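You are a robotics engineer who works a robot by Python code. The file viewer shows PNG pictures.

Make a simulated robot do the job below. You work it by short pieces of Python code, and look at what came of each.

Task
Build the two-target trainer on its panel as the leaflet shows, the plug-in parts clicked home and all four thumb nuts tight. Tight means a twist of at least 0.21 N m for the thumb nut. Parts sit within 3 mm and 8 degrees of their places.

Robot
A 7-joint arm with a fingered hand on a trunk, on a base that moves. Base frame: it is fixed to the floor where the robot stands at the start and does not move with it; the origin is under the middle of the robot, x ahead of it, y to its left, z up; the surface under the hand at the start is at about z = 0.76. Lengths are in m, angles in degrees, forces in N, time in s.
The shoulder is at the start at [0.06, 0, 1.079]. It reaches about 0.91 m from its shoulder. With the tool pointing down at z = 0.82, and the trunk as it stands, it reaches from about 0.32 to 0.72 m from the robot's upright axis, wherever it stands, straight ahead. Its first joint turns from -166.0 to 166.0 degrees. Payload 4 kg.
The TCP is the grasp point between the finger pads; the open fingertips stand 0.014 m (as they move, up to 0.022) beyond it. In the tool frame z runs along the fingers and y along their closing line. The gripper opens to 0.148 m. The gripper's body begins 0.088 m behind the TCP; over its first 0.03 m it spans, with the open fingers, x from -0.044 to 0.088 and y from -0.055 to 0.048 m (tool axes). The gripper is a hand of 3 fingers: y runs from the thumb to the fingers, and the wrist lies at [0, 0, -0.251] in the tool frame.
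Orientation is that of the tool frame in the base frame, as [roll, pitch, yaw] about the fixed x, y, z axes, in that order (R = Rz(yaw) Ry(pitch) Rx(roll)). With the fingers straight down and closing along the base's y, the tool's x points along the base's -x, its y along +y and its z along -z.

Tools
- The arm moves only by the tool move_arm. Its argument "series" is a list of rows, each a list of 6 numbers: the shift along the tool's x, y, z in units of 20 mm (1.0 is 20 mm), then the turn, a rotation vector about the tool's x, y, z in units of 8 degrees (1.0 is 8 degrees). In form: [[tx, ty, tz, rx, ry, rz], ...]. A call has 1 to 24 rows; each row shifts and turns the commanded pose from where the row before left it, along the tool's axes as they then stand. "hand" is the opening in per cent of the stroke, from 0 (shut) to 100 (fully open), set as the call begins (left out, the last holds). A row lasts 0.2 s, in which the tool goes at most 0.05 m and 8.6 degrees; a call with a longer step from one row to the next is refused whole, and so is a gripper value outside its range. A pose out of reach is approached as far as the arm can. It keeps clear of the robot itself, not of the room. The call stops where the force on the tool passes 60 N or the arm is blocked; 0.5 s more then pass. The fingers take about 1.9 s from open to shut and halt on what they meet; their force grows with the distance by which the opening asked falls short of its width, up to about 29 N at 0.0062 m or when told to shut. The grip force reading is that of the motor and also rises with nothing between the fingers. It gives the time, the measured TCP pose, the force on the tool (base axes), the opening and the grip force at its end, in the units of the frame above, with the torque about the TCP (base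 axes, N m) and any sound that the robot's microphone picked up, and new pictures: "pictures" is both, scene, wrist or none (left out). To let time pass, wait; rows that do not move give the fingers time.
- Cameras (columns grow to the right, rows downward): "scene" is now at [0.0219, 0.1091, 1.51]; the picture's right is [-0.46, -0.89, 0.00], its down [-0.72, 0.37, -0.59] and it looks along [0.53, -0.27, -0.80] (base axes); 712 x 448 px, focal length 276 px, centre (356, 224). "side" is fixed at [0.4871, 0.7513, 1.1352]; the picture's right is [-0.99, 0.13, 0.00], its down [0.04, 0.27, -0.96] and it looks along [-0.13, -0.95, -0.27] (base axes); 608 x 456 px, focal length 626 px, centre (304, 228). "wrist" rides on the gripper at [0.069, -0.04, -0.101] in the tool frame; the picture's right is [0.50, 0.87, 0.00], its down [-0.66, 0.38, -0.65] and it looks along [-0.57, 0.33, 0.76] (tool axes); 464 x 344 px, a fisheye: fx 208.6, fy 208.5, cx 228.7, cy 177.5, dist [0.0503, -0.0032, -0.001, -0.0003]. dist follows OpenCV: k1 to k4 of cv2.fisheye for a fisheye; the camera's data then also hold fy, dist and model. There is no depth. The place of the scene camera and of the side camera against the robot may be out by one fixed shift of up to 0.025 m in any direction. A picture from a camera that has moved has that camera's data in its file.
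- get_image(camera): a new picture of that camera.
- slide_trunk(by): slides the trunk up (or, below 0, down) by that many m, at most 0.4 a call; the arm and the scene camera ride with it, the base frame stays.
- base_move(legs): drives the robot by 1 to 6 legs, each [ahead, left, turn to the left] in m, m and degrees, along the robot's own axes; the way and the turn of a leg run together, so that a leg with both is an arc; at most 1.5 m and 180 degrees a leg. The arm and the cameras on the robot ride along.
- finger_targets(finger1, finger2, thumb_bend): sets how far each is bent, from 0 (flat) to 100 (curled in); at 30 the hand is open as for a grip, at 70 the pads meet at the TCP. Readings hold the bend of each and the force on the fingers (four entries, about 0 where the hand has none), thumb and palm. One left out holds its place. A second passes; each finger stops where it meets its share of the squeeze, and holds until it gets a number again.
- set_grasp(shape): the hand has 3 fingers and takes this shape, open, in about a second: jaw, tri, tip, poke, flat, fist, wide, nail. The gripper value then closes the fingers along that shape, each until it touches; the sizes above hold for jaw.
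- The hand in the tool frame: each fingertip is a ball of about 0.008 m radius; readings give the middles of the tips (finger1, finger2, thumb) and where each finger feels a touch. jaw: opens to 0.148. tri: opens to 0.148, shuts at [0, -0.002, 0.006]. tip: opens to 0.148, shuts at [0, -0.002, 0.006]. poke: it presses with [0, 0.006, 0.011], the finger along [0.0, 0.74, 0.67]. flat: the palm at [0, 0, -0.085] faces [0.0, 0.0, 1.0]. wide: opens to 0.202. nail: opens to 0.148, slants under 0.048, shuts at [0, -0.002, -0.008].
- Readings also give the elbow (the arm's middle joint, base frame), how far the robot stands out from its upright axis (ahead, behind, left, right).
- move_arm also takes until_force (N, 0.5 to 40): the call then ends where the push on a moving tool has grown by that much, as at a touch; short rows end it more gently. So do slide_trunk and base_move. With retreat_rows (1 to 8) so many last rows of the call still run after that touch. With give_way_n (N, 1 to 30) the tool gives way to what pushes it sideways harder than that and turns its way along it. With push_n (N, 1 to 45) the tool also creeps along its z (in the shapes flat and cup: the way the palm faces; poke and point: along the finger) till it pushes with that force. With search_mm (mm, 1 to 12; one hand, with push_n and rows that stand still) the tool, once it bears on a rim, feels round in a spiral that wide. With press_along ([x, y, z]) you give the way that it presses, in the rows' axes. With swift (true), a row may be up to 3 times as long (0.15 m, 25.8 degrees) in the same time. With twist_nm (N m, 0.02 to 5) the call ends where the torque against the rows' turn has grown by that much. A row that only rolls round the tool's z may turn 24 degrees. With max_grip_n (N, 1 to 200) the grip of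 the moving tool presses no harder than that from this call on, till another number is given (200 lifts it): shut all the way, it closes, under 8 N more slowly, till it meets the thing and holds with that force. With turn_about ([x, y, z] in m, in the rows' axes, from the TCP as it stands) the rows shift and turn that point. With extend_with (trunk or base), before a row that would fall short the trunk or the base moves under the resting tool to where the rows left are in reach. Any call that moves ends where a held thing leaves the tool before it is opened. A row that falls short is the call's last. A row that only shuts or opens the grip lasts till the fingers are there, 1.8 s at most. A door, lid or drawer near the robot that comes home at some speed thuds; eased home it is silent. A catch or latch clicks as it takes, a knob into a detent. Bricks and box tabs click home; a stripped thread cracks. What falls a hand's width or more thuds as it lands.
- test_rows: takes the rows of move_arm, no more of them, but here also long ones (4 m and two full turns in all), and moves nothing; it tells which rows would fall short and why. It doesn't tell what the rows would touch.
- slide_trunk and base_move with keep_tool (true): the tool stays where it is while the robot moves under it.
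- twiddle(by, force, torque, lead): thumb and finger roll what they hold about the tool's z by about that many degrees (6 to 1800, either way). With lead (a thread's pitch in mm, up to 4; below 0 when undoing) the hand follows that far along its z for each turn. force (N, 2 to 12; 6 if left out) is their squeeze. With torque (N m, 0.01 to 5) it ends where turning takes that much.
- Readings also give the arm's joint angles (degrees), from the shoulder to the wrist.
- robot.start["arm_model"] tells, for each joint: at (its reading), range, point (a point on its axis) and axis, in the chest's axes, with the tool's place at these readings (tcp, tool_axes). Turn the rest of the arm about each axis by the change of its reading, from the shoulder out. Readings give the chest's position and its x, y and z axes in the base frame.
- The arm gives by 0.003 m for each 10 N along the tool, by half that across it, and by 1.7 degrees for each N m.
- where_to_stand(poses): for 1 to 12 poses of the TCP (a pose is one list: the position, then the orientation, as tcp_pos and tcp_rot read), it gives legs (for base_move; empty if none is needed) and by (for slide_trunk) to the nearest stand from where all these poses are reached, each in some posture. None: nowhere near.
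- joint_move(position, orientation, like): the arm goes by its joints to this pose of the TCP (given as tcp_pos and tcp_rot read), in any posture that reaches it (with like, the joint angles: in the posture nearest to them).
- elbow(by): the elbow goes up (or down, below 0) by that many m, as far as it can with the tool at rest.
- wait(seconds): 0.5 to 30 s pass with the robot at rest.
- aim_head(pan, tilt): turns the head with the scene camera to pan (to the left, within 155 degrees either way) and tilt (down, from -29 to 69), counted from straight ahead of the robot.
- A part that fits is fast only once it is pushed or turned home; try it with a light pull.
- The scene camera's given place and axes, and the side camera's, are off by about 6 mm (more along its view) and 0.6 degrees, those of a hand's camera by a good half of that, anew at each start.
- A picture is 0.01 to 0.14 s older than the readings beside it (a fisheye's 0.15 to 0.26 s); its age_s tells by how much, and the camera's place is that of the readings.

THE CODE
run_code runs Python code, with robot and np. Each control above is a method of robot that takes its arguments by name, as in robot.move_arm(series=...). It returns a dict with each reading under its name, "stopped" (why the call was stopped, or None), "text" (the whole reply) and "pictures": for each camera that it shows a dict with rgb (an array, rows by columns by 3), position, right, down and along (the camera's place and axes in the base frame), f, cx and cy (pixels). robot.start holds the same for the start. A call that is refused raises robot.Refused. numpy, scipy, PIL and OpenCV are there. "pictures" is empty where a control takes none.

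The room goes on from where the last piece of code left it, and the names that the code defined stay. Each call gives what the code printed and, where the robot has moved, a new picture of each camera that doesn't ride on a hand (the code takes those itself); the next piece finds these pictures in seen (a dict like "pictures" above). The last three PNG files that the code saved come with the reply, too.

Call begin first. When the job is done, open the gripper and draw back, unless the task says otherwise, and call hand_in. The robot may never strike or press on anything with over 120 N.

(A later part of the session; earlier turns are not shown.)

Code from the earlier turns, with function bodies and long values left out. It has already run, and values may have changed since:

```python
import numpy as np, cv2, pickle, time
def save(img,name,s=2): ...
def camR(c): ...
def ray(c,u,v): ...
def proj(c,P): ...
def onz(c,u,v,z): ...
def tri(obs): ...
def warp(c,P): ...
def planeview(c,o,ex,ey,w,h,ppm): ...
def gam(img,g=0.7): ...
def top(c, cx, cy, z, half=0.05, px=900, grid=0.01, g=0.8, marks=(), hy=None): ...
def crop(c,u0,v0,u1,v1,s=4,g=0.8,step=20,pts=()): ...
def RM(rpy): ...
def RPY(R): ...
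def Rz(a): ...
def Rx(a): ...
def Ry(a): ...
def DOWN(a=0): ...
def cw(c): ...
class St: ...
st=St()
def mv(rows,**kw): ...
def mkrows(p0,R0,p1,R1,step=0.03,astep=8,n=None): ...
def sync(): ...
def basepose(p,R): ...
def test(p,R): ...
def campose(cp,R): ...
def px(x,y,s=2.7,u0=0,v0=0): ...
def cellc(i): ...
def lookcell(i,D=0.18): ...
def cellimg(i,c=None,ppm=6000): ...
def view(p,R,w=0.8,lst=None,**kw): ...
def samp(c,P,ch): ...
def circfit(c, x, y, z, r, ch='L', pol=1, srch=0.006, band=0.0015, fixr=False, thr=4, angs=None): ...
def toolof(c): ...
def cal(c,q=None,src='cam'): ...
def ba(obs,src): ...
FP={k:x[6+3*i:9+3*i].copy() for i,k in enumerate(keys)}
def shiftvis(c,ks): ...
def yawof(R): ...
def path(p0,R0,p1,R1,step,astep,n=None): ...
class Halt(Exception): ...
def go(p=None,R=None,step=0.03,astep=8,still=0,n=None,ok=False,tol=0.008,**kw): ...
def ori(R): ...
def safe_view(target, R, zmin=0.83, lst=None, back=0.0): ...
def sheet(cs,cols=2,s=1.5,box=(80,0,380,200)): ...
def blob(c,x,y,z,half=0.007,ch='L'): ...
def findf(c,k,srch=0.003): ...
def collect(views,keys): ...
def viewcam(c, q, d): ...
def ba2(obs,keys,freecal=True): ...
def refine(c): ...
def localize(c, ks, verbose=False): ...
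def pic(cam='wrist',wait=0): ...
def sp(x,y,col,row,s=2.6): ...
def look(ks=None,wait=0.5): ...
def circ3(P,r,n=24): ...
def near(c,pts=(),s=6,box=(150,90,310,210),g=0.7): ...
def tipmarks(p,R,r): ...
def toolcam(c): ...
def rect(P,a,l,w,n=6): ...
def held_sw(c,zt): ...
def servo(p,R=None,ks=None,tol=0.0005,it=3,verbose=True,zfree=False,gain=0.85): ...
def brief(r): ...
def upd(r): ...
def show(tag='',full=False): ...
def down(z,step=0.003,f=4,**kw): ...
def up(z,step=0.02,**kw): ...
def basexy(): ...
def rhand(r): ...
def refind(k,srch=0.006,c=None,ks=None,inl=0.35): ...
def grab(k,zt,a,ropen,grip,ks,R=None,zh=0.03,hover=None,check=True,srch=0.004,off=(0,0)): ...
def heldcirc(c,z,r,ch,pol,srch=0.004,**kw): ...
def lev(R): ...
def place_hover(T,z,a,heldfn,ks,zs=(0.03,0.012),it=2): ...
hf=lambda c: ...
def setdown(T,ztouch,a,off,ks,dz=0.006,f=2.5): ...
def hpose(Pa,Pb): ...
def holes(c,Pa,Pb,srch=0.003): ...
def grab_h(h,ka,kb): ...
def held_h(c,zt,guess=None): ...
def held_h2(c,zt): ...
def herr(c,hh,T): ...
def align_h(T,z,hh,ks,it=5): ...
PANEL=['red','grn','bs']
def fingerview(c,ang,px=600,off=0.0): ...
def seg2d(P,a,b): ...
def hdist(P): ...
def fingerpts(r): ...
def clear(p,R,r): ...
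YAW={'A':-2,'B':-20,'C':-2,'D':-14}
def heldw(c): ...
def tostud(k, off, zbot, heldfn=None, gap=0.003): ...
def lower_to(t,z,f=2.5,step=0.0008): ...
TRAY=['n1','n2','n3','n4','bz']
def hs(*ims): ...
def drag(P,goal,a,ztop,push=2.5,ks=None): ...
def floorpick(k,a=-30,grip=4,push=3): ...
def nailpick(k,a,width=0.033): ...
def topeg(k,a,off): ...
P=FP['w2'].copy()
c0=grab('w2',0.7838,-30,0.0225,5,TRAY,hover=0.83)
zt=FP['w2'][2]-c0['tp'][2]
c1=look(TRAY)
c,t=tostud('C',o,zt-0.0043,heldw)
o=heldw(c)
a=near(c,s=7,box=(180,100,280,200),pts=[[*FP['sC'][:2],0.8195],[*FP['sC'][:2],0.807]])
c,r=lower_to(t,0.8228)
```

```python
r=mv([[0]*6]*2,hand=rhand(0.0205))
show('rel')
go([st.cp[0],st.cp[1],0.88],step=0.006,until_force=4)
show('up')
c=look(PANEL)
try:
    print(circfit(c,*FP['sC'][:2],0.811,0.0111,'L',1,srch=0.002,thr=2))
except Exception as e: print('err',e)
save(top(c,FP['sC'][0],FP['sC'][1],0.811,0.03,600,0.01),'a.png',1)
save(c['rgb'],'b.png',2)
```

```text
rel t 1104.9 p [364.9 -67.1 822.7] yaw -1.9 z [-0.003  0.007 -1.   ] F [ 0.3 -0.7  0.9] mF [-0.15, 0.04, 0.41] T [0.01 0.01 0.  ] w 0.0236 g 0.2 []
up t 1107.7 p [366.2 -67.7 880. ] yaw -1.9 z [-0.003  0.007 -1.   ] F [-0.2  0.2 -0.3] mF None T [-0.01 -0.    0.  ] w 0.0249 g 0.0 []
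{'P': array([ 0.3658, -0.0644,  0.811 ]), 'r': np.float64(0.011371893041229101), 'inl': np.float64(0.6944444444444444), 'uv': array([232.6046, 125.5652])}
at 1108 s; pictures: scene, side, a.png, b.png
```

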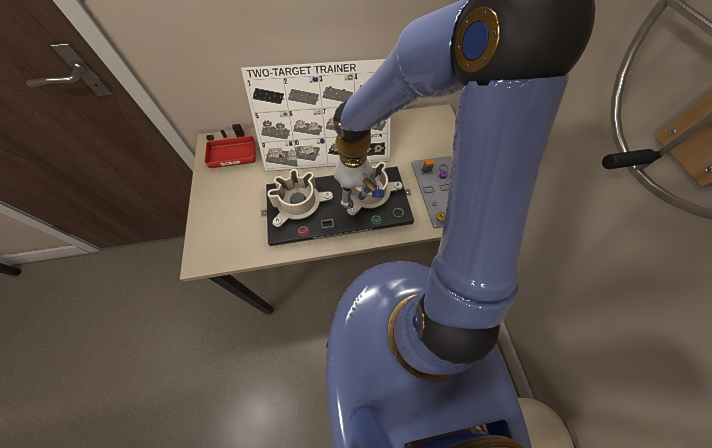

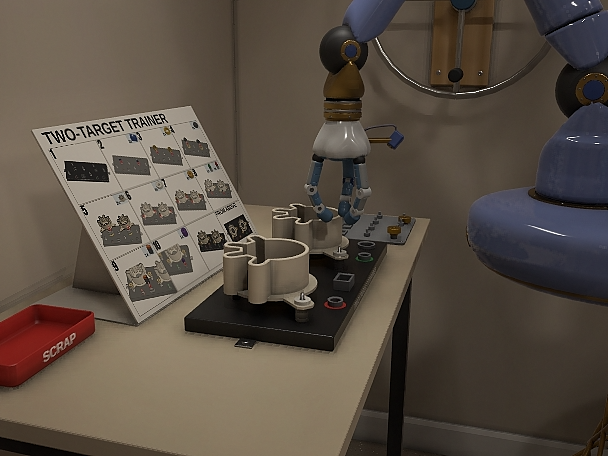

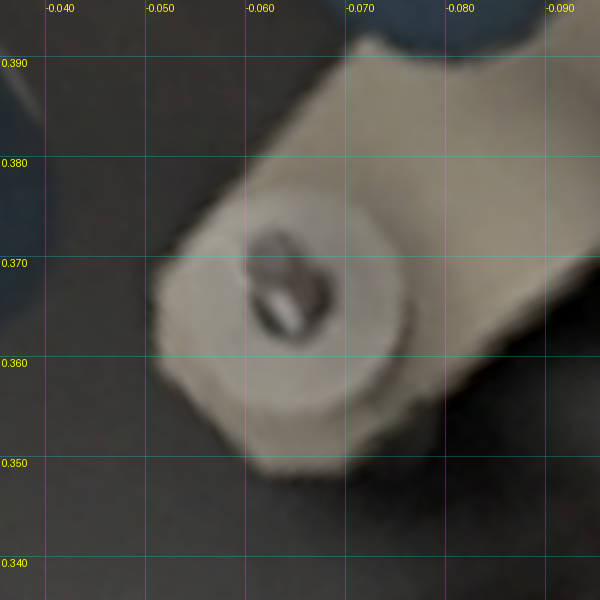

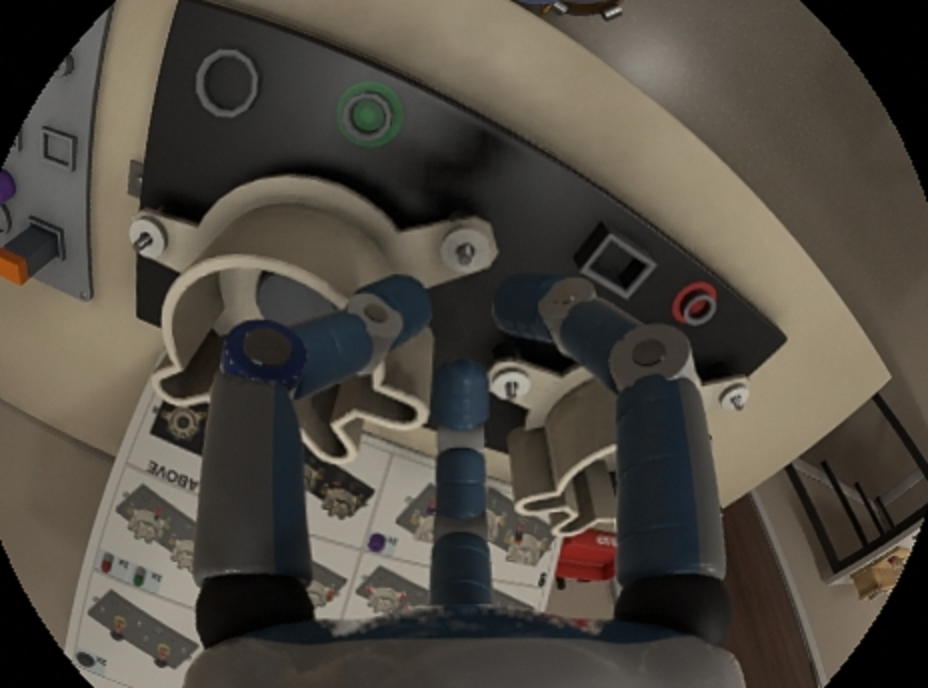

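```python
import inspect
up(0.91)
P=FP['n1']
go([P[0],P[1],0.91],DOWN(-2))
upd(robot.set_grasp(shape='tip')); sync()
mv([[0]*6]*4,hand=rhand(0.027))
go([P[0],P[1],0.83],step=0.012)
c=look(TRAY)
refind('n1',0.003,c=c)
show(full=True)
save(c['rgb'],'b.png',2)
save(near(c,s=6,box=(170,70,300,190)),'a.png',1)
```

```text
n1 moved by [-0. -0.  0.] inl 0.94 r 3.2
 t 1117.4 p [ 311.8 -323.3  828.2] yaw -2.0 z [-0.003  0.007 -1.   ] F [-0.5 -0.2  0.2] mF [-0.31, 0.36, 0.29] T [-0.02  0.01  0.01] w 0.0389 g 0.1 []
   tips [[0.0229, 0.0143, 0.0051], [-0.0231, 0.0141, 0.0059], [-0.0002, -0.0271, 0.0064]] touch None ff [0.0, 0.0, 0.1, 0.0, 0.1, 0.0] q [43.1, 29.1, 16.6, 127.3, -17.9, 26.1, -100.0]
at 1117 s; pictures: scene, side, b.png, a.png
```

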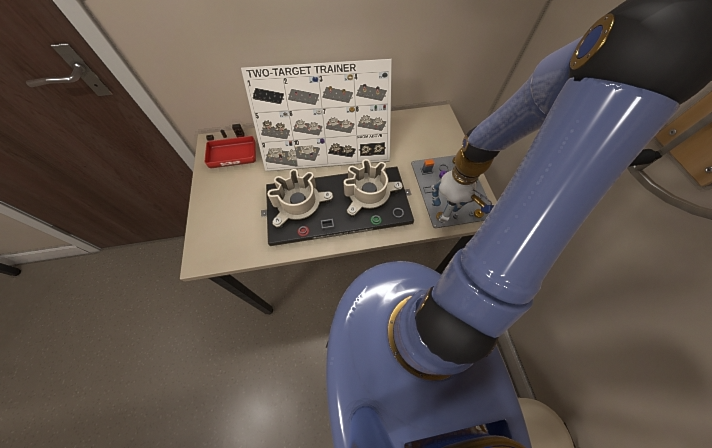

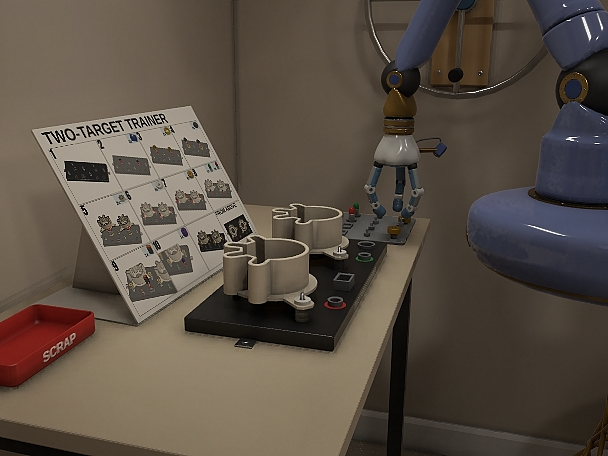

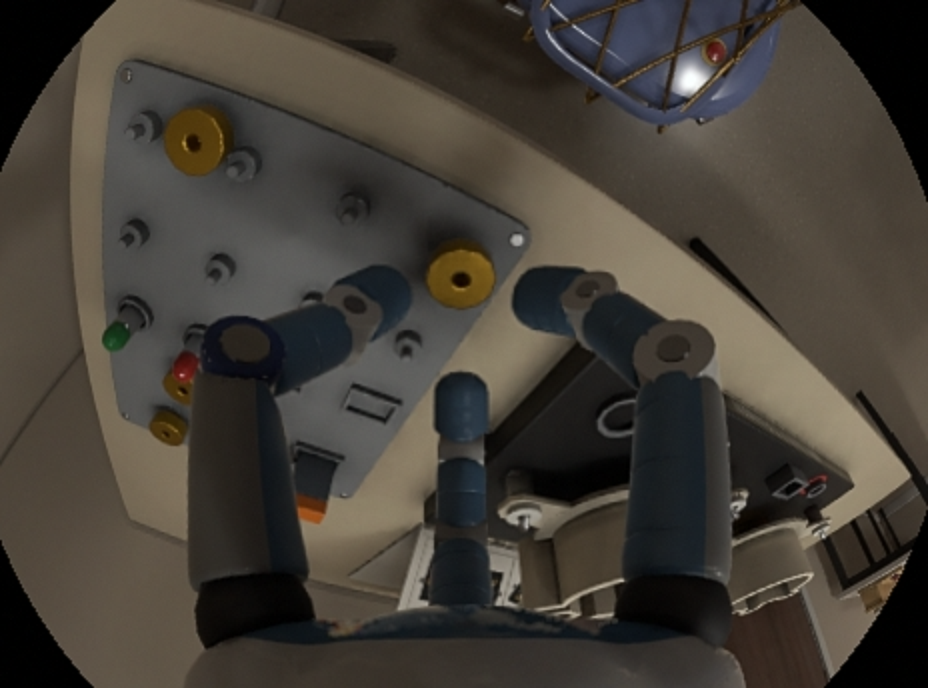

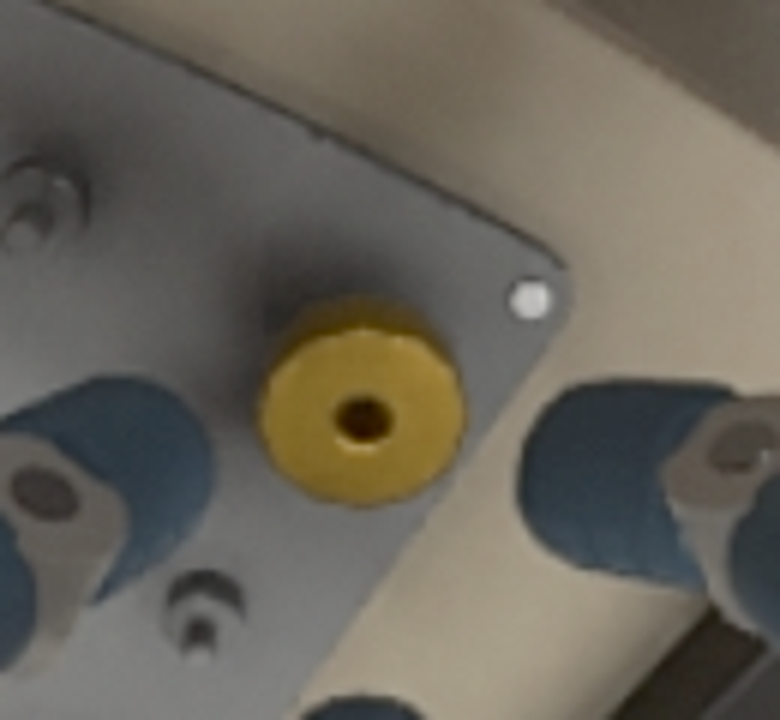

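```python
c=grab('n1',0.7905,-2,0.026,6,TRAY,check=False,hover=0.828)
a1=near(c,s=6,box=(170,100,300,220))
q0=st.r['joint angles']; t0=st.r['t']
r=upd(robot.twiddle(by=40,force=6)); print(r['text']); print(q0,r['t']-t0)
c2=look(TRAY)
a2=near(c2,s=6,box=(170,100,300,220))
save(hs(a1,a2),'a.png',1)
```

```text
servo 1 err [ 0.1 -0.5  0.3] 0.31 ['n1', 'n3'] at [ 311.8 -322.2  820.2]
pre [ 0.1  2.2 -1.4]
servo 1 err [0.3 0.8 0.1] 0.3 ['n1', 'n3'] at [ 311.6 -323.5  790.4]
grip t 1126.6 p [ 311.2 -323.1  790.6] yaw -1.9 z [ 0.003 -0.002 -1.   ] F [ 0.  -0.8  0.4] mF [0.08, 0.33, 0.19] T [-0.01 -0.    0.03] w 0.0247 g 5.8 []
   tips [[0.0167, 0.0099, 0.0066], [-0.0172, 0.0099, 0.0062], [0.0003, -0.0193, 0.0047]] touch [[0.0124, 0.0061, 0.0061], [-0.0119, 0.0077, 0.0061], [-0.0008, -0.0138, 0.0044]] ff [5.2, 5.3, 0.1, 0.0, 4.3, 0.1] q [39.2, 34.8, 12.1, 127.6, -21.7, 19.2, -96.4]
t: 1133.0
tcp_pos: [0.1566, -0.4203, 0.7908]
tcp_rot: [-180.0, 0.2, 114.5]
force: [0.1, -0.3, 0.2]
mean force: [-0.03, 0.09, -0.09]
torque: [-0.01, -0.02, 0.01]
width: 0.0338
gripper_force: 0.0
shape: tip
bend: [61.0, 61.0, 61.0]
finger forces: [0.1, 0.0, 0.0, 0.0, 0.1, 0.0]
fingertips: [[0.022, 0.0118, 0.0062], [-0.0209, 0.0129, 0.0067], [0.0002, -0.0256, 0.0058]]
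joint angles: [33.4, 34.3, 5.6, 127.5, -10.6, 18.5, -66.4]
elbow: [0.062, -0.3244, 1.336]
trunk travel left (down, up): [-0.514, 0.076]
robot x, y, heading: [-0.1204, -0.1153, -23.0]
stands out: [0.438, 0.341, 0.326, 0.302]
chest position: [-0.1194, -0.1172, 1.0786]
chest axes: [[0.9195, -0.3931, -0.0001], [0.3931, 0.9195, 0.0], [0.0001, 0.0, 1.0]]
head pan, tilt: [-10.0, 61.9]
fingers rolled: 40.0
strokes: 1
[39.2, 34.8, 12.1, 127.6, -21.7, 19.2, -96.4] 5.900000000000091
at 1134 s; pictures: scene, side, a.png
```

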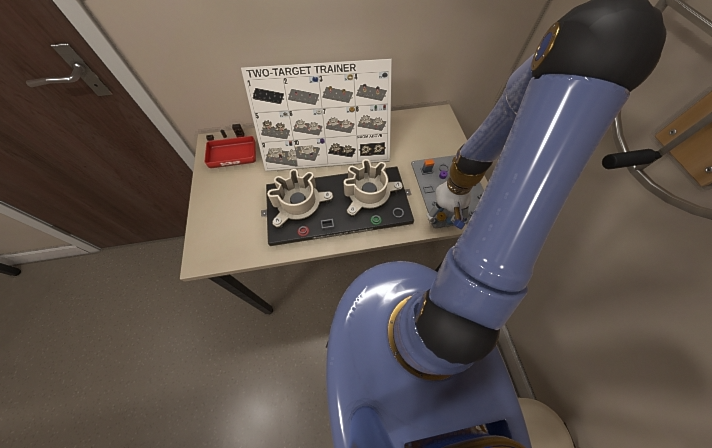

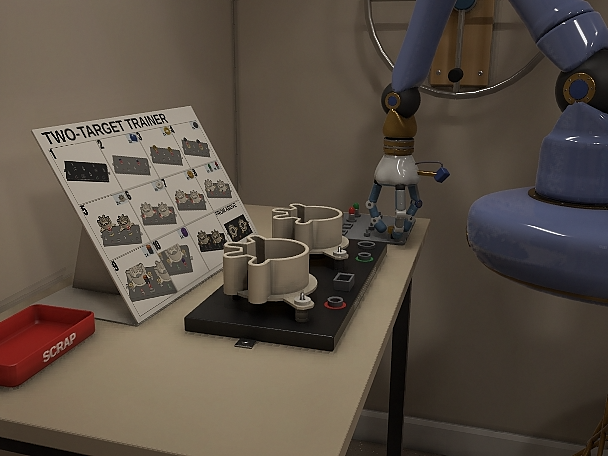

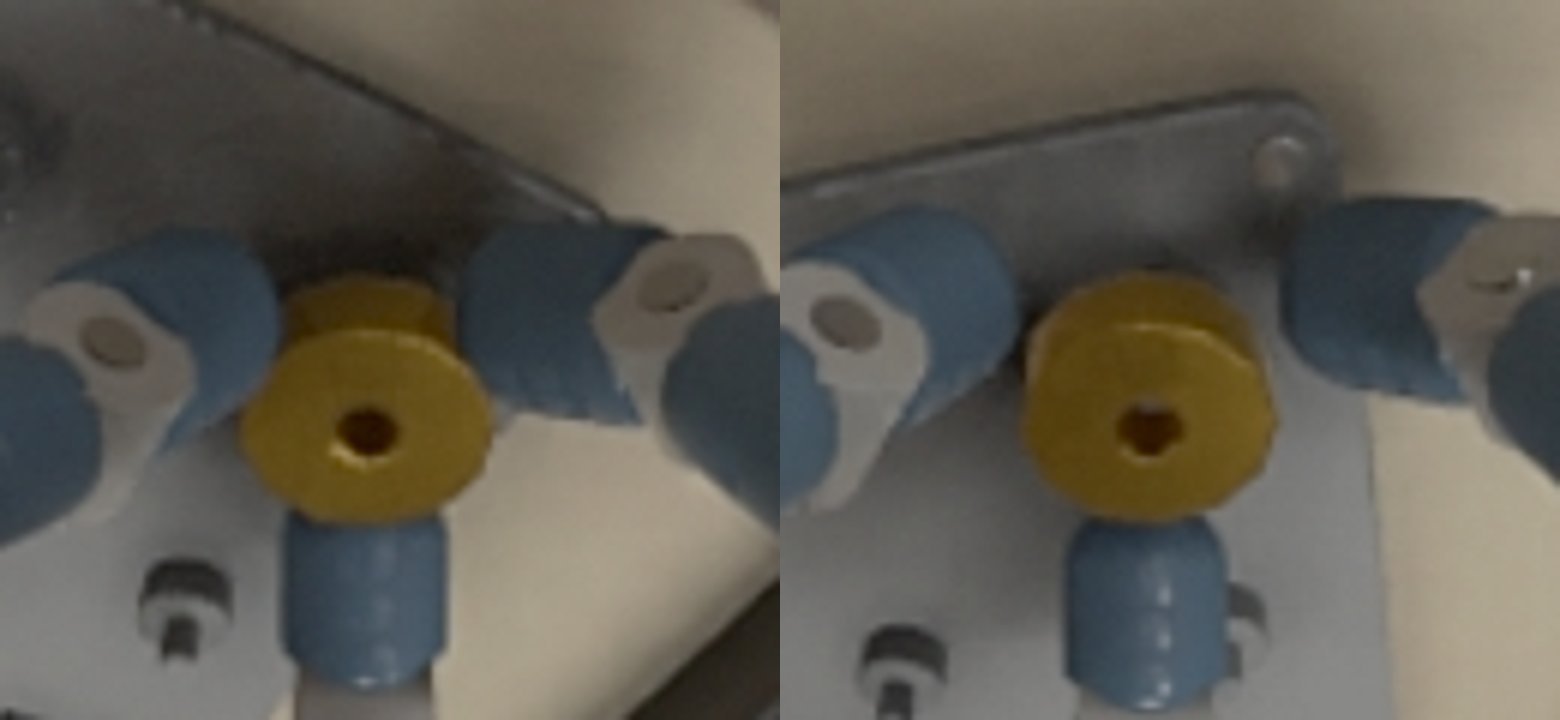

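```python
import time
sync(); show()
for z in (0.836,0.828):
  for r_ in (0.0195,0.0235):
    print('z',z,'r',r_)
    for k in 'ABCD':
        print(k,' '.join('%d:%.0f'%(a,1e3*clear([*FP['s'+k][:2],z],DOWN(a),r_)) for a in range(-50,36,5)))
```

```text
 t 1133.5 p [ 311.2 -323.   790.8] yaw -42.1 z [ 0.003 -0.002 -1.   ] F [0.3 0.5 0.3] mF [-0.08, 0.09, 0.01] T [ 0.    0.   -0.02] w 0.0338 g 0.1 []
z 0.836 r 0.0195
A -50:-4 -45:-2 -40:1 -35:1 -30:1 -25:1 -20:2 -15:3 -10:5 -5:7 0:9 5:6 10:3 15:1 20:-1 25:-3 30:-4 35:-5
B -50:-9 -45:-8 -40:-7 -35:-4 -30:-2 -25:1 -20:4 -15:4 -10:3 -5:2 0:1 5:2 10:2 15:1 20:2 25:1 30:-2 35:-5
C -50:-4 -45:-2 -40:1 -35:1 -30:1 -25:1 -20:2 -15:3 -10:5 -5:7 0:9 5:6 10:3 15:1 20:-1 25:-3 30:-4 35:-5
D -50:-8 -45:-8 -40:-7 -35:-4 -30:-2 -25:1 -20:4 -15:8 -10:8 -5:5 0:3 5:2 10:2 15:2 20:2 25:1 30:-2 35:-5
z 0.836 r 0.0235
A -50:-7 -45:-4 -40:-1 -35:-2 -30:-2 -25:-2 -20:-1 -15:0 -10:3 -5:5 0:8 5:4 10:2 15:-1 20:-3 25:-5 30:-6 35:-7
B -50:-11 -45:-10 -40:-8 -35:-7 -30:-4 -25:-1 -20:3 -15:2 -10:0 -5:-1 0:-1 5:-1 10:-1 15:-1 20:-1 25:-1 30:-4 35:-7
C -50:-7 -45:-4 -40:-1 -35:-2 -30:-2 -25:-2 -20:-1 -15:0 -10:3 -5:5 0:8 5:4 10:1 15:-1 20:-4 25:-5 30:-6 35:-8
D -50:-11 -45:-10 -40:-8 -35:-7 -30:-4 -25:-0 -20:3 -15:7 -10:6 -5:3 0:1 5:-1 10:-1 15:-1 20:-1 25:-1 30:-4 35:-7
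z 0.828 r 0.0195
A -50:-6 -45:-4 -40:-2 -35:-2 -30:-2 -25:-2 -20:-2 -15:-0 -10:2 -5:5 0:7 5:3 10:0 15:-3 20:-5 25:-7 30:-8 35:-8
B -50:-12 -45:-10 -40:-9 -35:-7 -30:-4 -25:-1 -20:3 -15:1 -10:-2 -5:-3 0:-3 5:-3 10:-2 15:-2 20:-2 25:-1 30:-4 35:-7
C -50:-7 -45:-4 -40:-2 -35:-2 -30:-2 -25:-2 -20:-2 -15:-0 -10:2 -5:5 0:7 5:3 10:0 15:-3 20:-5 25:-7 30:-8 35:-8
D -50:-11 -45:-10 -40:-9 -35:-7 -30:-4 -25:-1 -20:3 -15:6 -10:5 -5:2 0:0 5:-1 10:-2 15:-2 20:-2 25:-1 30:-4 35:-7
z 0.828 r 0.0235
A -50:-8 -45:-5 -40:-4 -35:-5 -30:-5 -25:-5 -20:-4 -15:-2 -10:0 -5:4 0:6 5:2 10:-1 15:-4 20:-7 25:-8 30:-10 35:-11
B -50:-13 -45:-13 -40:-11 -35:-9 -30:-6 -25:-2 -20:2 -15:-1 -10:-3 -5:-5 0:-6 5:-5 10:-4 15:-4 20:-4 25:-4 30:-6 35:-9
C -50:-9 -45:-5 -40:-4 -35:-5 -30:-5 -25:-5 -20:-4 -15:-2 -10:0 -5:4 0:6 5:2 10:-1 15:-4 20:-7 25:-8 30:-10 35:-11
D -50:-13 -45:-13 -40:-10 -35:-9 -30:-5 -25:-2 -20:2 -15:6 -10:4 -5:1 0:-2 5:-4 10:-4 15:-4 20:-4 25:-4 30:-6 35:-9
at 1134 s; pictures: none, as the robot has not moved
```

```python
mv([[0]*6]*2,hand=rhand(0.026))
P=FP['n1']
go([P[0],P[1],0.7905],DOWN(-2),astep=6)
c=servo([P[0],P[1],0.7908],DOWN(-2),TRAY,it=2)
mv([[0]*6]*4,hand=0,max_grip_n=10); show('grip',True)
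c=look(TRAY); zrel=0.7879-c['tp'][2]; print('zrel',zrel)
o0=heldcirc(c,zrel,0.0032,'Y',-1,srch=0.003)
go([st.cp[0],st.cp[1],0.805],step=0.003,until_force=4); up(0.84,0.012)
TRAY.remove('n1')
c=look(TRAY); show('lifted',True)
o1=heldcirc(c,zrel,0.0032,'Y',-1,srch=0.003)
o2=heldcirc(c,zrel,0.014,'Y',1,srch=0.003)
tc=toolcam(c)
save(hs(near(c,s=6,box=(170,100,300,220)),top(tc,0,0,zrel,0.022,720,0.005)),'a.png',1)
```

```text
servo 0 err [0.1 0.3 0.4] 0.48 ['n1', 'n3'] at [ 311.8 -323.   790.4]
grip t 1138.0 p [ 312.1 -324.   791.9] yaw -2.1 z [-0.003  0.007 -1.   ] F [0.6 0.4 0.2] mF [0.34, 0.12, 0.05] T [-0.02  0.    0.  ] w 0.0239 g 9.8 []
   tips [[0.0162, 0.0089, 0.0051], [-0.0172, 0.0097, 0.0058], [-0.0011, -0.0204, 0.0047]] touch [[0.0113, 0.0071, 0.0054], [-0.0115, 0.0064, 0.0052], [0.0014, -0.0132, 0.0052]] ff [8.4, 9.0, 0.0, 0.0, 8.0, 0.0] q [42.2, 35.4, 15.4, 127.0, -25.2, 20.8, -93.3]
zrel -0.002566019598344127
held (array([ 0.5,  0.3, -2.6]), np.float64(3.1), np.float64(1.0))
lifted t 1141.4 p [ 311.5 -320.4  840.4] yaw -2.1 z [-0.003  0.005 -1.   ] F [-0.2  0.4  0.4] mF [-0.22, -0.09, -0.35] T [-0.01 -0.03 -0.02] w 0.0239 g 10.2 []
   tips [[0.0173, 0.0076, 0.0057], [-0.0165, 0.0098, 0.006], [-0.0011, -0.0204, 0.0047]] touch [[0.0114, 0.0074, 0.0057], [-0.0114, 0.0063, 0.0062], [0.0005, -0.0131, 0.0053]] ff [8.5, 8.7, 0.0, 0.1, 8.1, 0.1] q [47.0, 27.7, 21.1, 127.6, -20.7, 28.0, -97.2]
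held (array([ 0.4,  0.2, -2.6]), np.float64(3.0), np.float64(0.97))
held (array([ 0.6,  0. , -2.6]), np.float64(13.6), np.float64(0.65))
at 1141 s; pictures: scene, side, a.png
```

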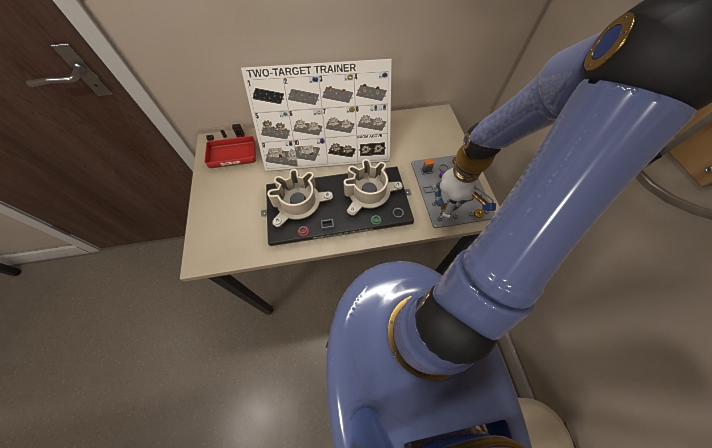

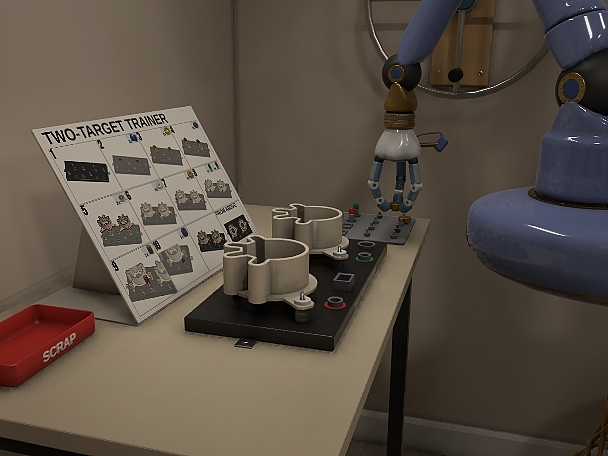

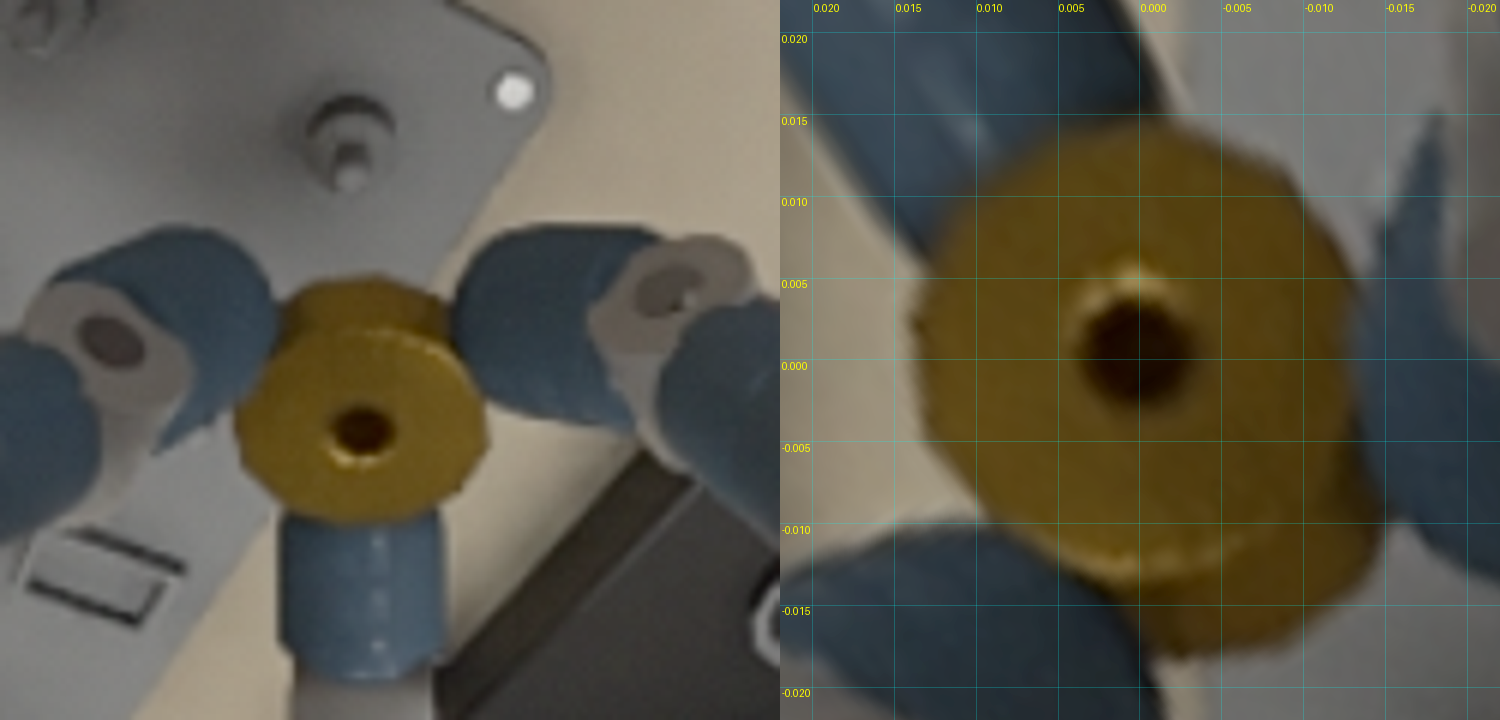

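```python
def heldn(c): return heldcirc(c,zrel,0.0031,'Y',-1,srch=0.002)
YAW['A']=0
c,t=tostud('A',o1,zrel-0.013,heldn,gap=0.003)
print(t)
s1=pic('side')
c,r=lower_to(t,0.826,f=2.5,step=0.0008)
print(c['tp'])
s2=pic('side')
save(hs(crop(s1,260,250,350,330,7,step=0),crop(s2,260,250,350,330,7,step=0)),'a.png',1)
save(near(c,s=6,box=(150,80,310,220)),'b.png',1)
```

```text
held (array([ 0.5,  0.4, -2.6]), np.float64(3.0), np.float64(0.94))
servo 1 err [-0.9  0.1 -0.8] 0.33 ['red'] at [366.8 149.3 875.8]
servo 1 err [0.  0.6 1. ] 0.35 ['red'] at [366.  148.9 845. ]
servo 4 err [0.3 0.1 0.4] 0.34 ['red'] at [365.7 149.4 837.7]
[0.366  0.1494 0.8381]
lowered [0.3 0.2 5.6]
 t 1161.1 p [365.7 149.3 831.9] yaw -0.2 z [ 0.003  0.002 -1.   ] F [ 1.7  1.1 -1.3] mF [2.84, 0.82, -1.9] T [ 0.01 -0.04  0.03] w 0.0248 g 9.9 []
   tips [[0.0158, 0.01, 0.0052], [-0.0168, 0.0083, 0.006], [0.0001, -0.0193, 0.0048]] touch [[0.0114, 0.0073, 0.0048], [-0.0129, 0.0061, 0.0057], [0.0013, -0.0138, 0.0048]] ff [7.9, 9.3, 0.0, 0.1, 8.3, 0.0] q [-19.3, 43.5, 26.6, 100.9, -27.5, 41.9, -29.0]
[0.3662 0.1496 0.8316]
at 1161 s; pictures: scene, side, a.png, b.png
```

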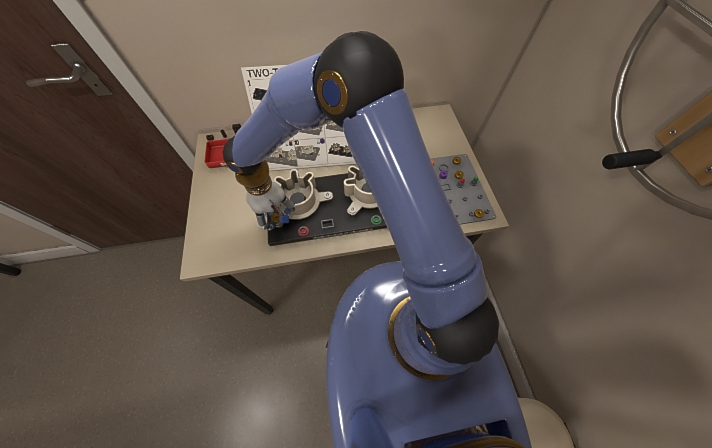

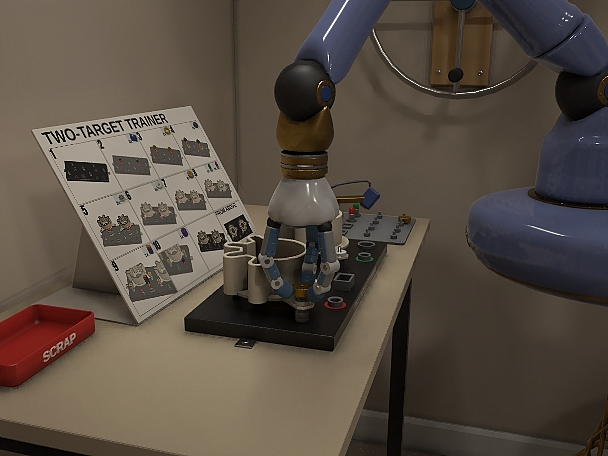

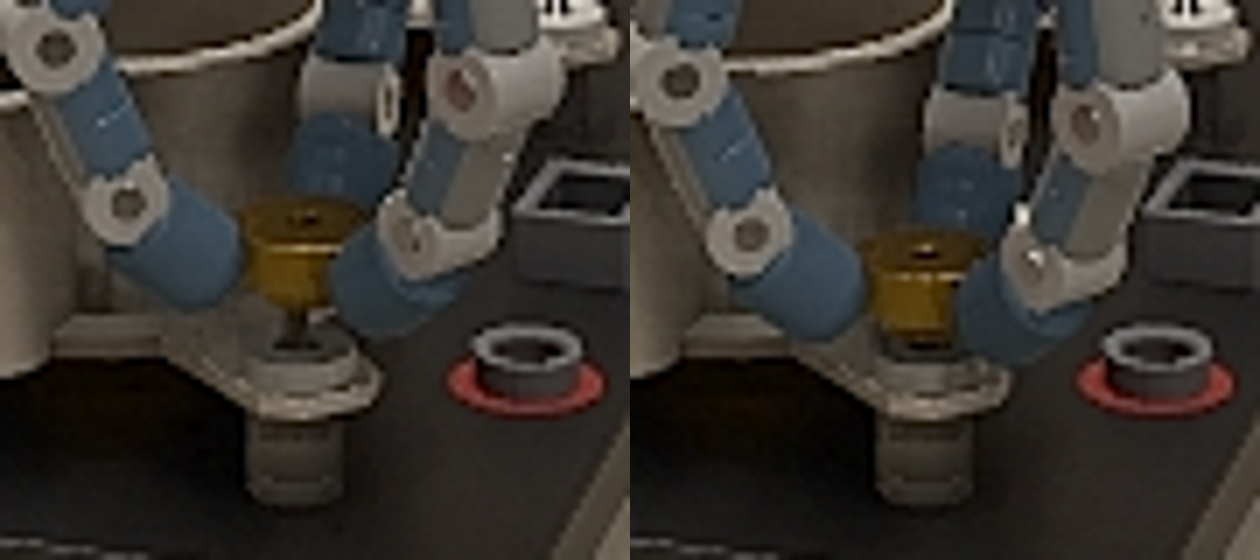

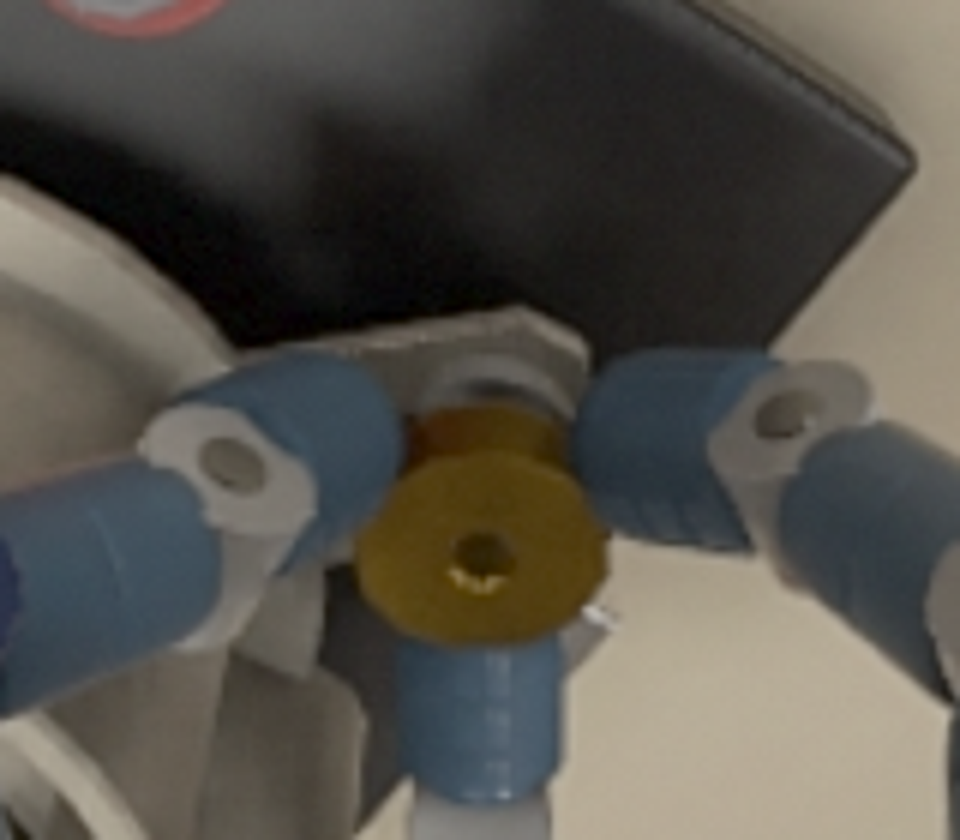

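```python
upd(robot.wait(seconds=1)); show('w')
sync()
p0=st.p.copy()
for dz in (0.001,0.002,0.001,0,-0.001,-0.002):
    r=go([st.cp[0],st.cp[1],p0[2]+dz],step=0.0005,until_force=4,ok=True,still=3)
    c=look(PANEL); o=heldn(c); print(dz,np.round(c['tp']*1e3,1),r['stopped']); show()
    if r['stopped']: sync()
s2=pic('side')
save(hs(crop(s2,260,250,350,330,7,step=0),near(c,s=5,box=(170,100,300,220))),'a.png',1)
```

```text
w t 1162.1 p [365.7 149.3 831.8] yaw -0.2 z [ 0.003  0.002 -1.   ] F [ 2.9  0.8 -1.7] mF [2.96, 0.47, -1.94] T [ 0.01 -0.03  0.04] w 0.0248 g 9.8 []
held (array([ 0.8,  1.1, -2.6]), np.float64(3.2), np.float64(0.74))
0.001 [366.  149.1 833.1] None
 t 1163.7 p [365.2 149.3 832.8] yaw -0.3 z [ 0.002  0.003 -1.   ] F [3.1 0.7 0.1] mF [2.67, -0.04, -0.82] T [ 0.02 -0.06 -0.01] w 0.0251 g 9.7 []
held (array([ 0.8,  0.8, -2.6]), np.float64(3.1), np.float64(1.0))
0.002 [365.6 149.7 833.6] None
 t 1165.4 p [365.5 150.3 834. ] yaw -0.3 z [ 0.002  0.002 -1.   ] F [ 2.4  0.4 -2.1] mF [1.96, -0.86, -1.01] T [ 0.03 -0.06  0.02] w 0.0252 g 9.8 []
held (array([ 0.8,  0.7, -2.6]), np.float64(3.2), np.float64(0.85))
0.001 [365.8 149.5 833.3] None
 t 1167.1 p [365.7 150.2 833.7] yaw -0.3 z [ 0.002  0.003 -1.   ] F [5.1 1.5 0.3] mF [4.31, -0.53, -0.35] T [-0.02 -0.08  0.  ] w 0.0252 g 9.8 []
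held (array([ 0.8,  1.1, -2.6]), np.float64(3.1), np.float64(0.85))
0 [365.9 149.3 833. ] None
 t 1168.8 p [366.  148.3 833.1] yaw -0.2 z [ 0.002  0.002 -1.   ] F [ 1.2  1.5 -0.2] mF [2.15, 0.52, -0.34] T [ 0.02 -0.01 -0.03] w 0.025 g 9.7 []
held (array([ 1. ,  1.2, -2.6]), np.float64(3.1), np.float64(0.92))
-0.001 [365.7 149.1 832.3] None
 t 1170.6 p [365.6 147.4 832.7] yaw -0.2 z [ 0.002  0.002 -1.   ] F [1.9 1.9 0.2] mF [2.42, 1.1, -0.1] T [ 0.03 -0.01 -0.04] w 0.0249 g 9.9 []
held (array([ 1. ,  1.3, -2.6]), np.float64(3.2), np.float64(0.85))
-0.002 [365.9 149.  831.6] None
 t 1172.2 p [366.  148.4 831.8] yaw -0.3 z [ 0.005  0.003 -1.   ] F [1.6 2.  0.4] mF [2.08, 1.76, 0.48] T [-0.01 -0.03  0.04] w 0.0254 g 9.8 []
at 1172 s; pictures: scene, side, a.png
```

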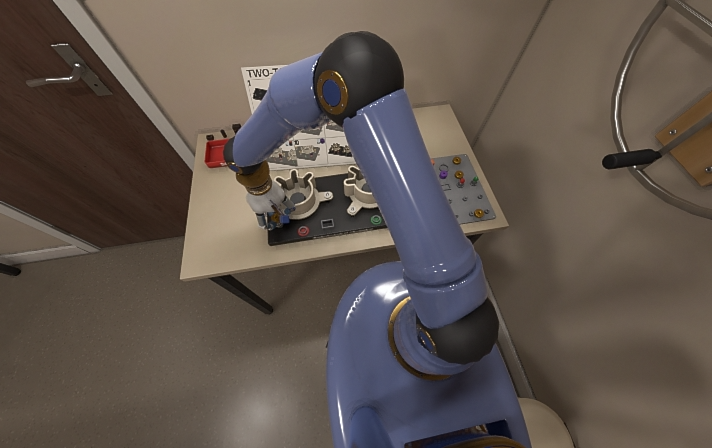

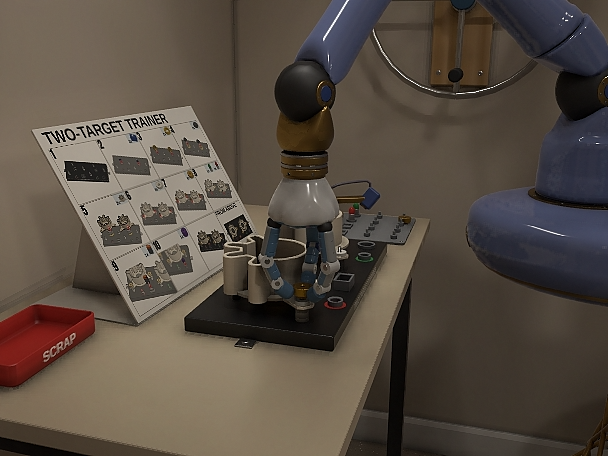

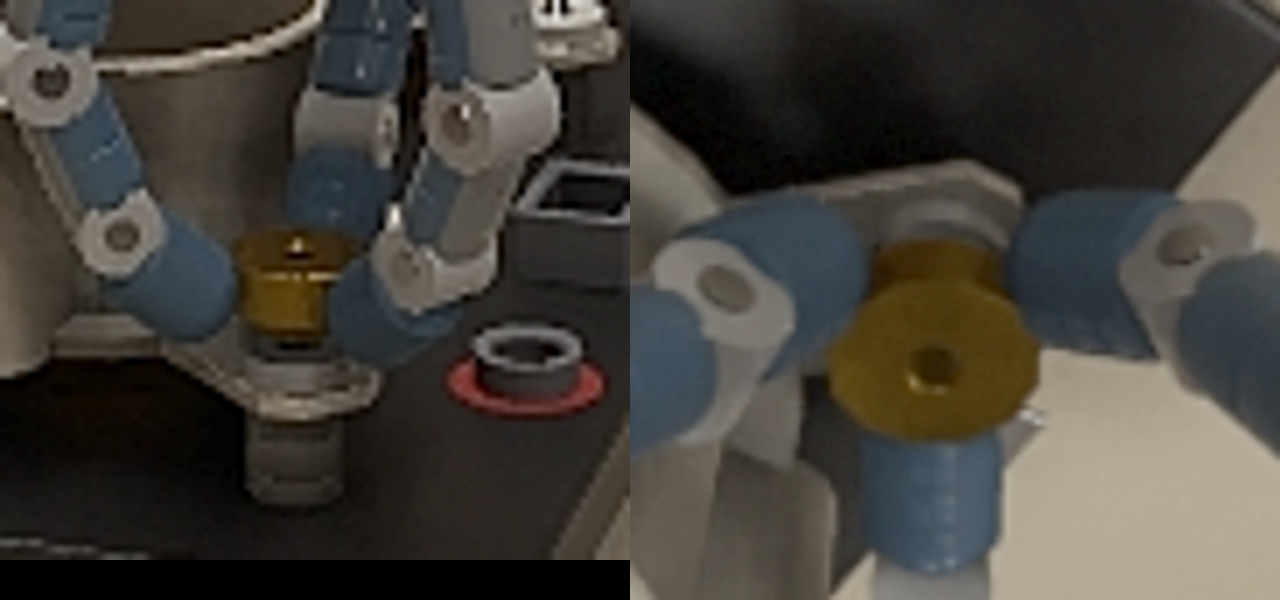

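```python
c=look(PANEL); st.cp=c['tp'].copy()
go(st.cp+[0.0004,0.0005,0],step=0.001,still=3); show()
r=mv([[0]*6]*10,push_n=3); print(r['text'][-300:]); show(full=True); sync()
c=look(PANEL); o=heldn(c); print(np.round(c['tp']*1e3,1))
s2=pic('side')
save(hs(crop(s2,260,250,350,330,7,step=0),near(c,s=5,box=(170,100,300,220))),'a.png',1)
```

```text
t 1173.7 p [366.2 149.  831.4] yaw -0.3 z [ 0.003  0.002 -1.   ] F [ 0.2 -1.2  2.8] mF [0.24, -0.61, 2.81] T [-0.01  0.05 -0.03] w 0.0254 g 10.2 []
 [270.0, -170.0]
trunk travel left (down, up): [-0.514, 0.076]
robot x, y, heading: [-0.1204, -0.1153, -23.0]
stands out: [0.489, 0.341, 0.359, 0.302]
chest position: [-0.1195, -0.1172, 1.0786]
chest axes: [[0.9195, -0.3931, 0.0], [0.3931, 0.9195, 0.0], [0.0, 0.0, 1.0]]
head pan, tilt: [-10.0, 61.9]
 t 1175.9 p [365.9 149.4 830.2] yaw -0.3 z [ 0.004  0.003 -1.   ] F [ 0.3 -0.5  3.4] mF [0.07, -0.82, 2.33] T [0.02 0.03 0.03] w 0.0248 g 10.0 []
   tips [[0.0166, 0.0099, 0.0059], [-0.0177, 0.0091, 0.0054], [0.0001, -0.0193, 0.0048]] touch [[0.0106, 0.0068, 0.0057], [-0.0118, 0.0055, 0.0056], [-0.0001, -0.0143, 0.0053]] ff [8.5, 9.5, 0.0, 0.0, 8.9, 0.0] q [-19.4, 43.7, 26.5, 100.6, -27.5, 42.1, -29.1]
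held (array([ 1. ,  1.1, -2.6]), np.float64(3.2), np.float64(0.88))
[366.6 149.8 830.3]
at 1176 s; pictures: scene, side, a.png
```

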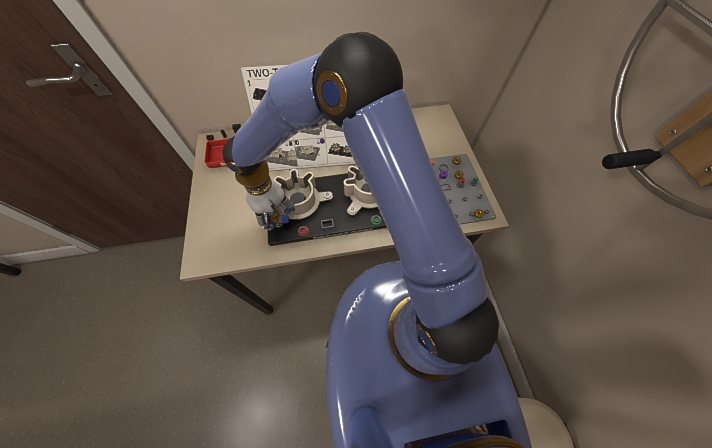

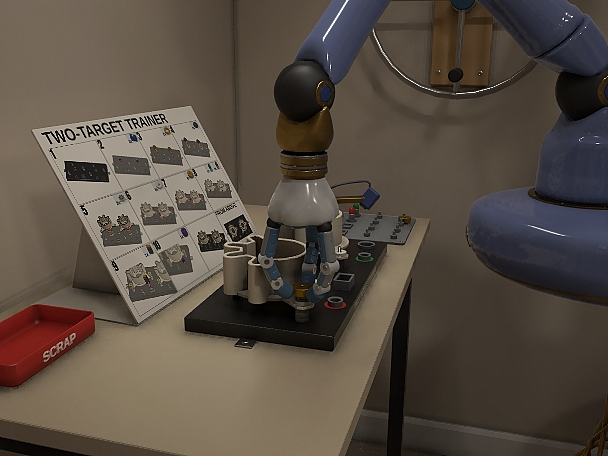

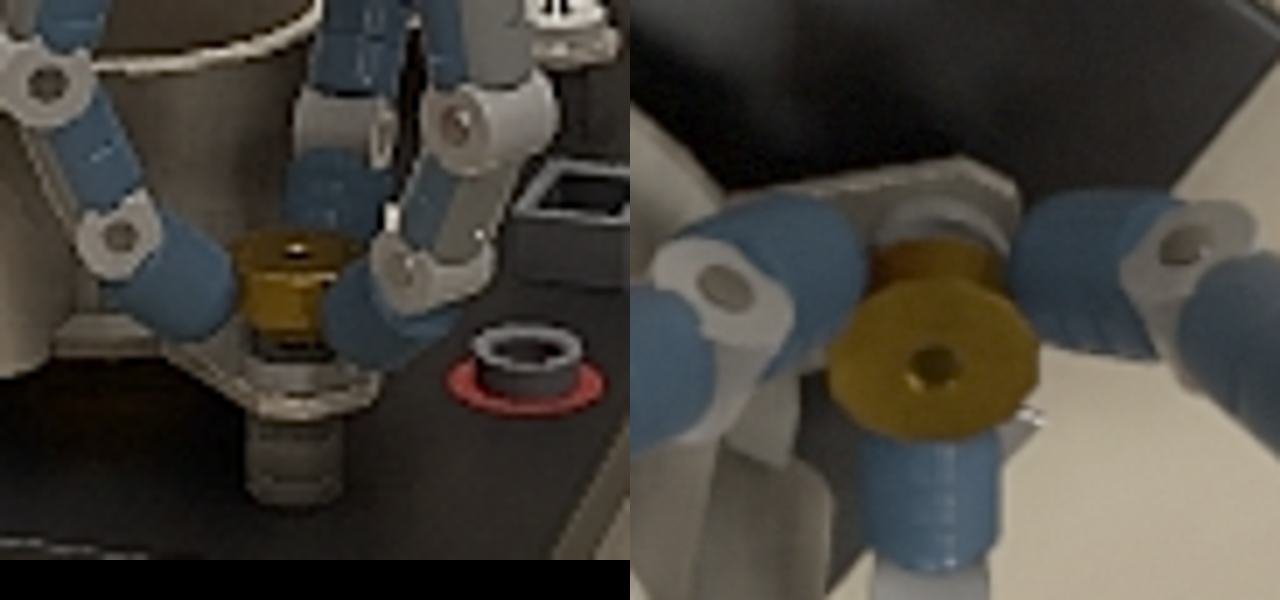

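```python
def turn(deg,step=5,still=0,**kw):
    # deg>0: clockwise seen from above (tightening)
    n=max(1,int(np.ceil(abs(deg)/step-1e-9)))
    return mv([[0,0,0,0,0,deg/n/8]]*n+[[0]*6]*still,**kw)
def yw(): return yawof(st.R)
def line(tag=''):
    r=st.r; print(tag,'t%.1f'%r['t'],np.round(st.p*1e3,1),'yaw %.1f'%yw(),'F',np.round(st.F,1),'T',np.round(st.T,2),'w',r['width'],'g',r['gripper_force'],r['stopped'] or '')
print(yawof(st.cR),yw())
turn(-7,push_n=3); line('back')
turn(18,push_n=3,still=2); line('fwd')
c=look(PANEL); o=heldn(c); print(np.round(c['tp']*1e3,1))
mv([[0]*6]*2,hand=rhand(0.0235)); line('open')
c2=look(PANEL); print(np.round(c2['tp']*1e3,1))
print(circfit(c2,*FP['sA'][:2],0.828,0.0031,'Y',-1,srch=0.003),circfit(c2,*FP['sA'][:2],0.828,0.0138,'Y',1,srch=0.003))
s2=pic('side')
save(hs(crop(s2,260,250,350,330,7,step=0),near(c2,s=5,box=(170,100,300,220))),'a.png',1)
```

```text
(np.float64(-0.29965093344072813), array([[ 1.    , -0.    , -0.0035],
       [-0.    ,  1.    , -0.0035],
       [ 0.0035,  0.0035,  1.    ]])) (np.float64(-0.29991273349310044), array([[ 1.    , -0.    , -0.0018],
       [-0.    ,  1.    , -0.0017],
       [ 0.0018,  0.0017,  1.    ]]))
Traceback (most recent call last):
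  File "code100", line 9, in <module>
    turn(-7,push_n=3); line('back')
                       ~~~~^^^^^^^^
  File "code100", line 7, in line
    r=st.r; print(tag,'t%.1f'%r['t'],np.round(st.p*1e3,1),'yaw %.1f'%yw(),'F',np.round(st.F,1),'T',np.round(st.T,2),'w',r['width'],'g',r['gripper_force'],r['stopped'] or '')
                                                          ~~~~~~~~~~^~~~~
TypeError: not all arguments converted during string formatting
at 1177 s; pictures: scene, side
```

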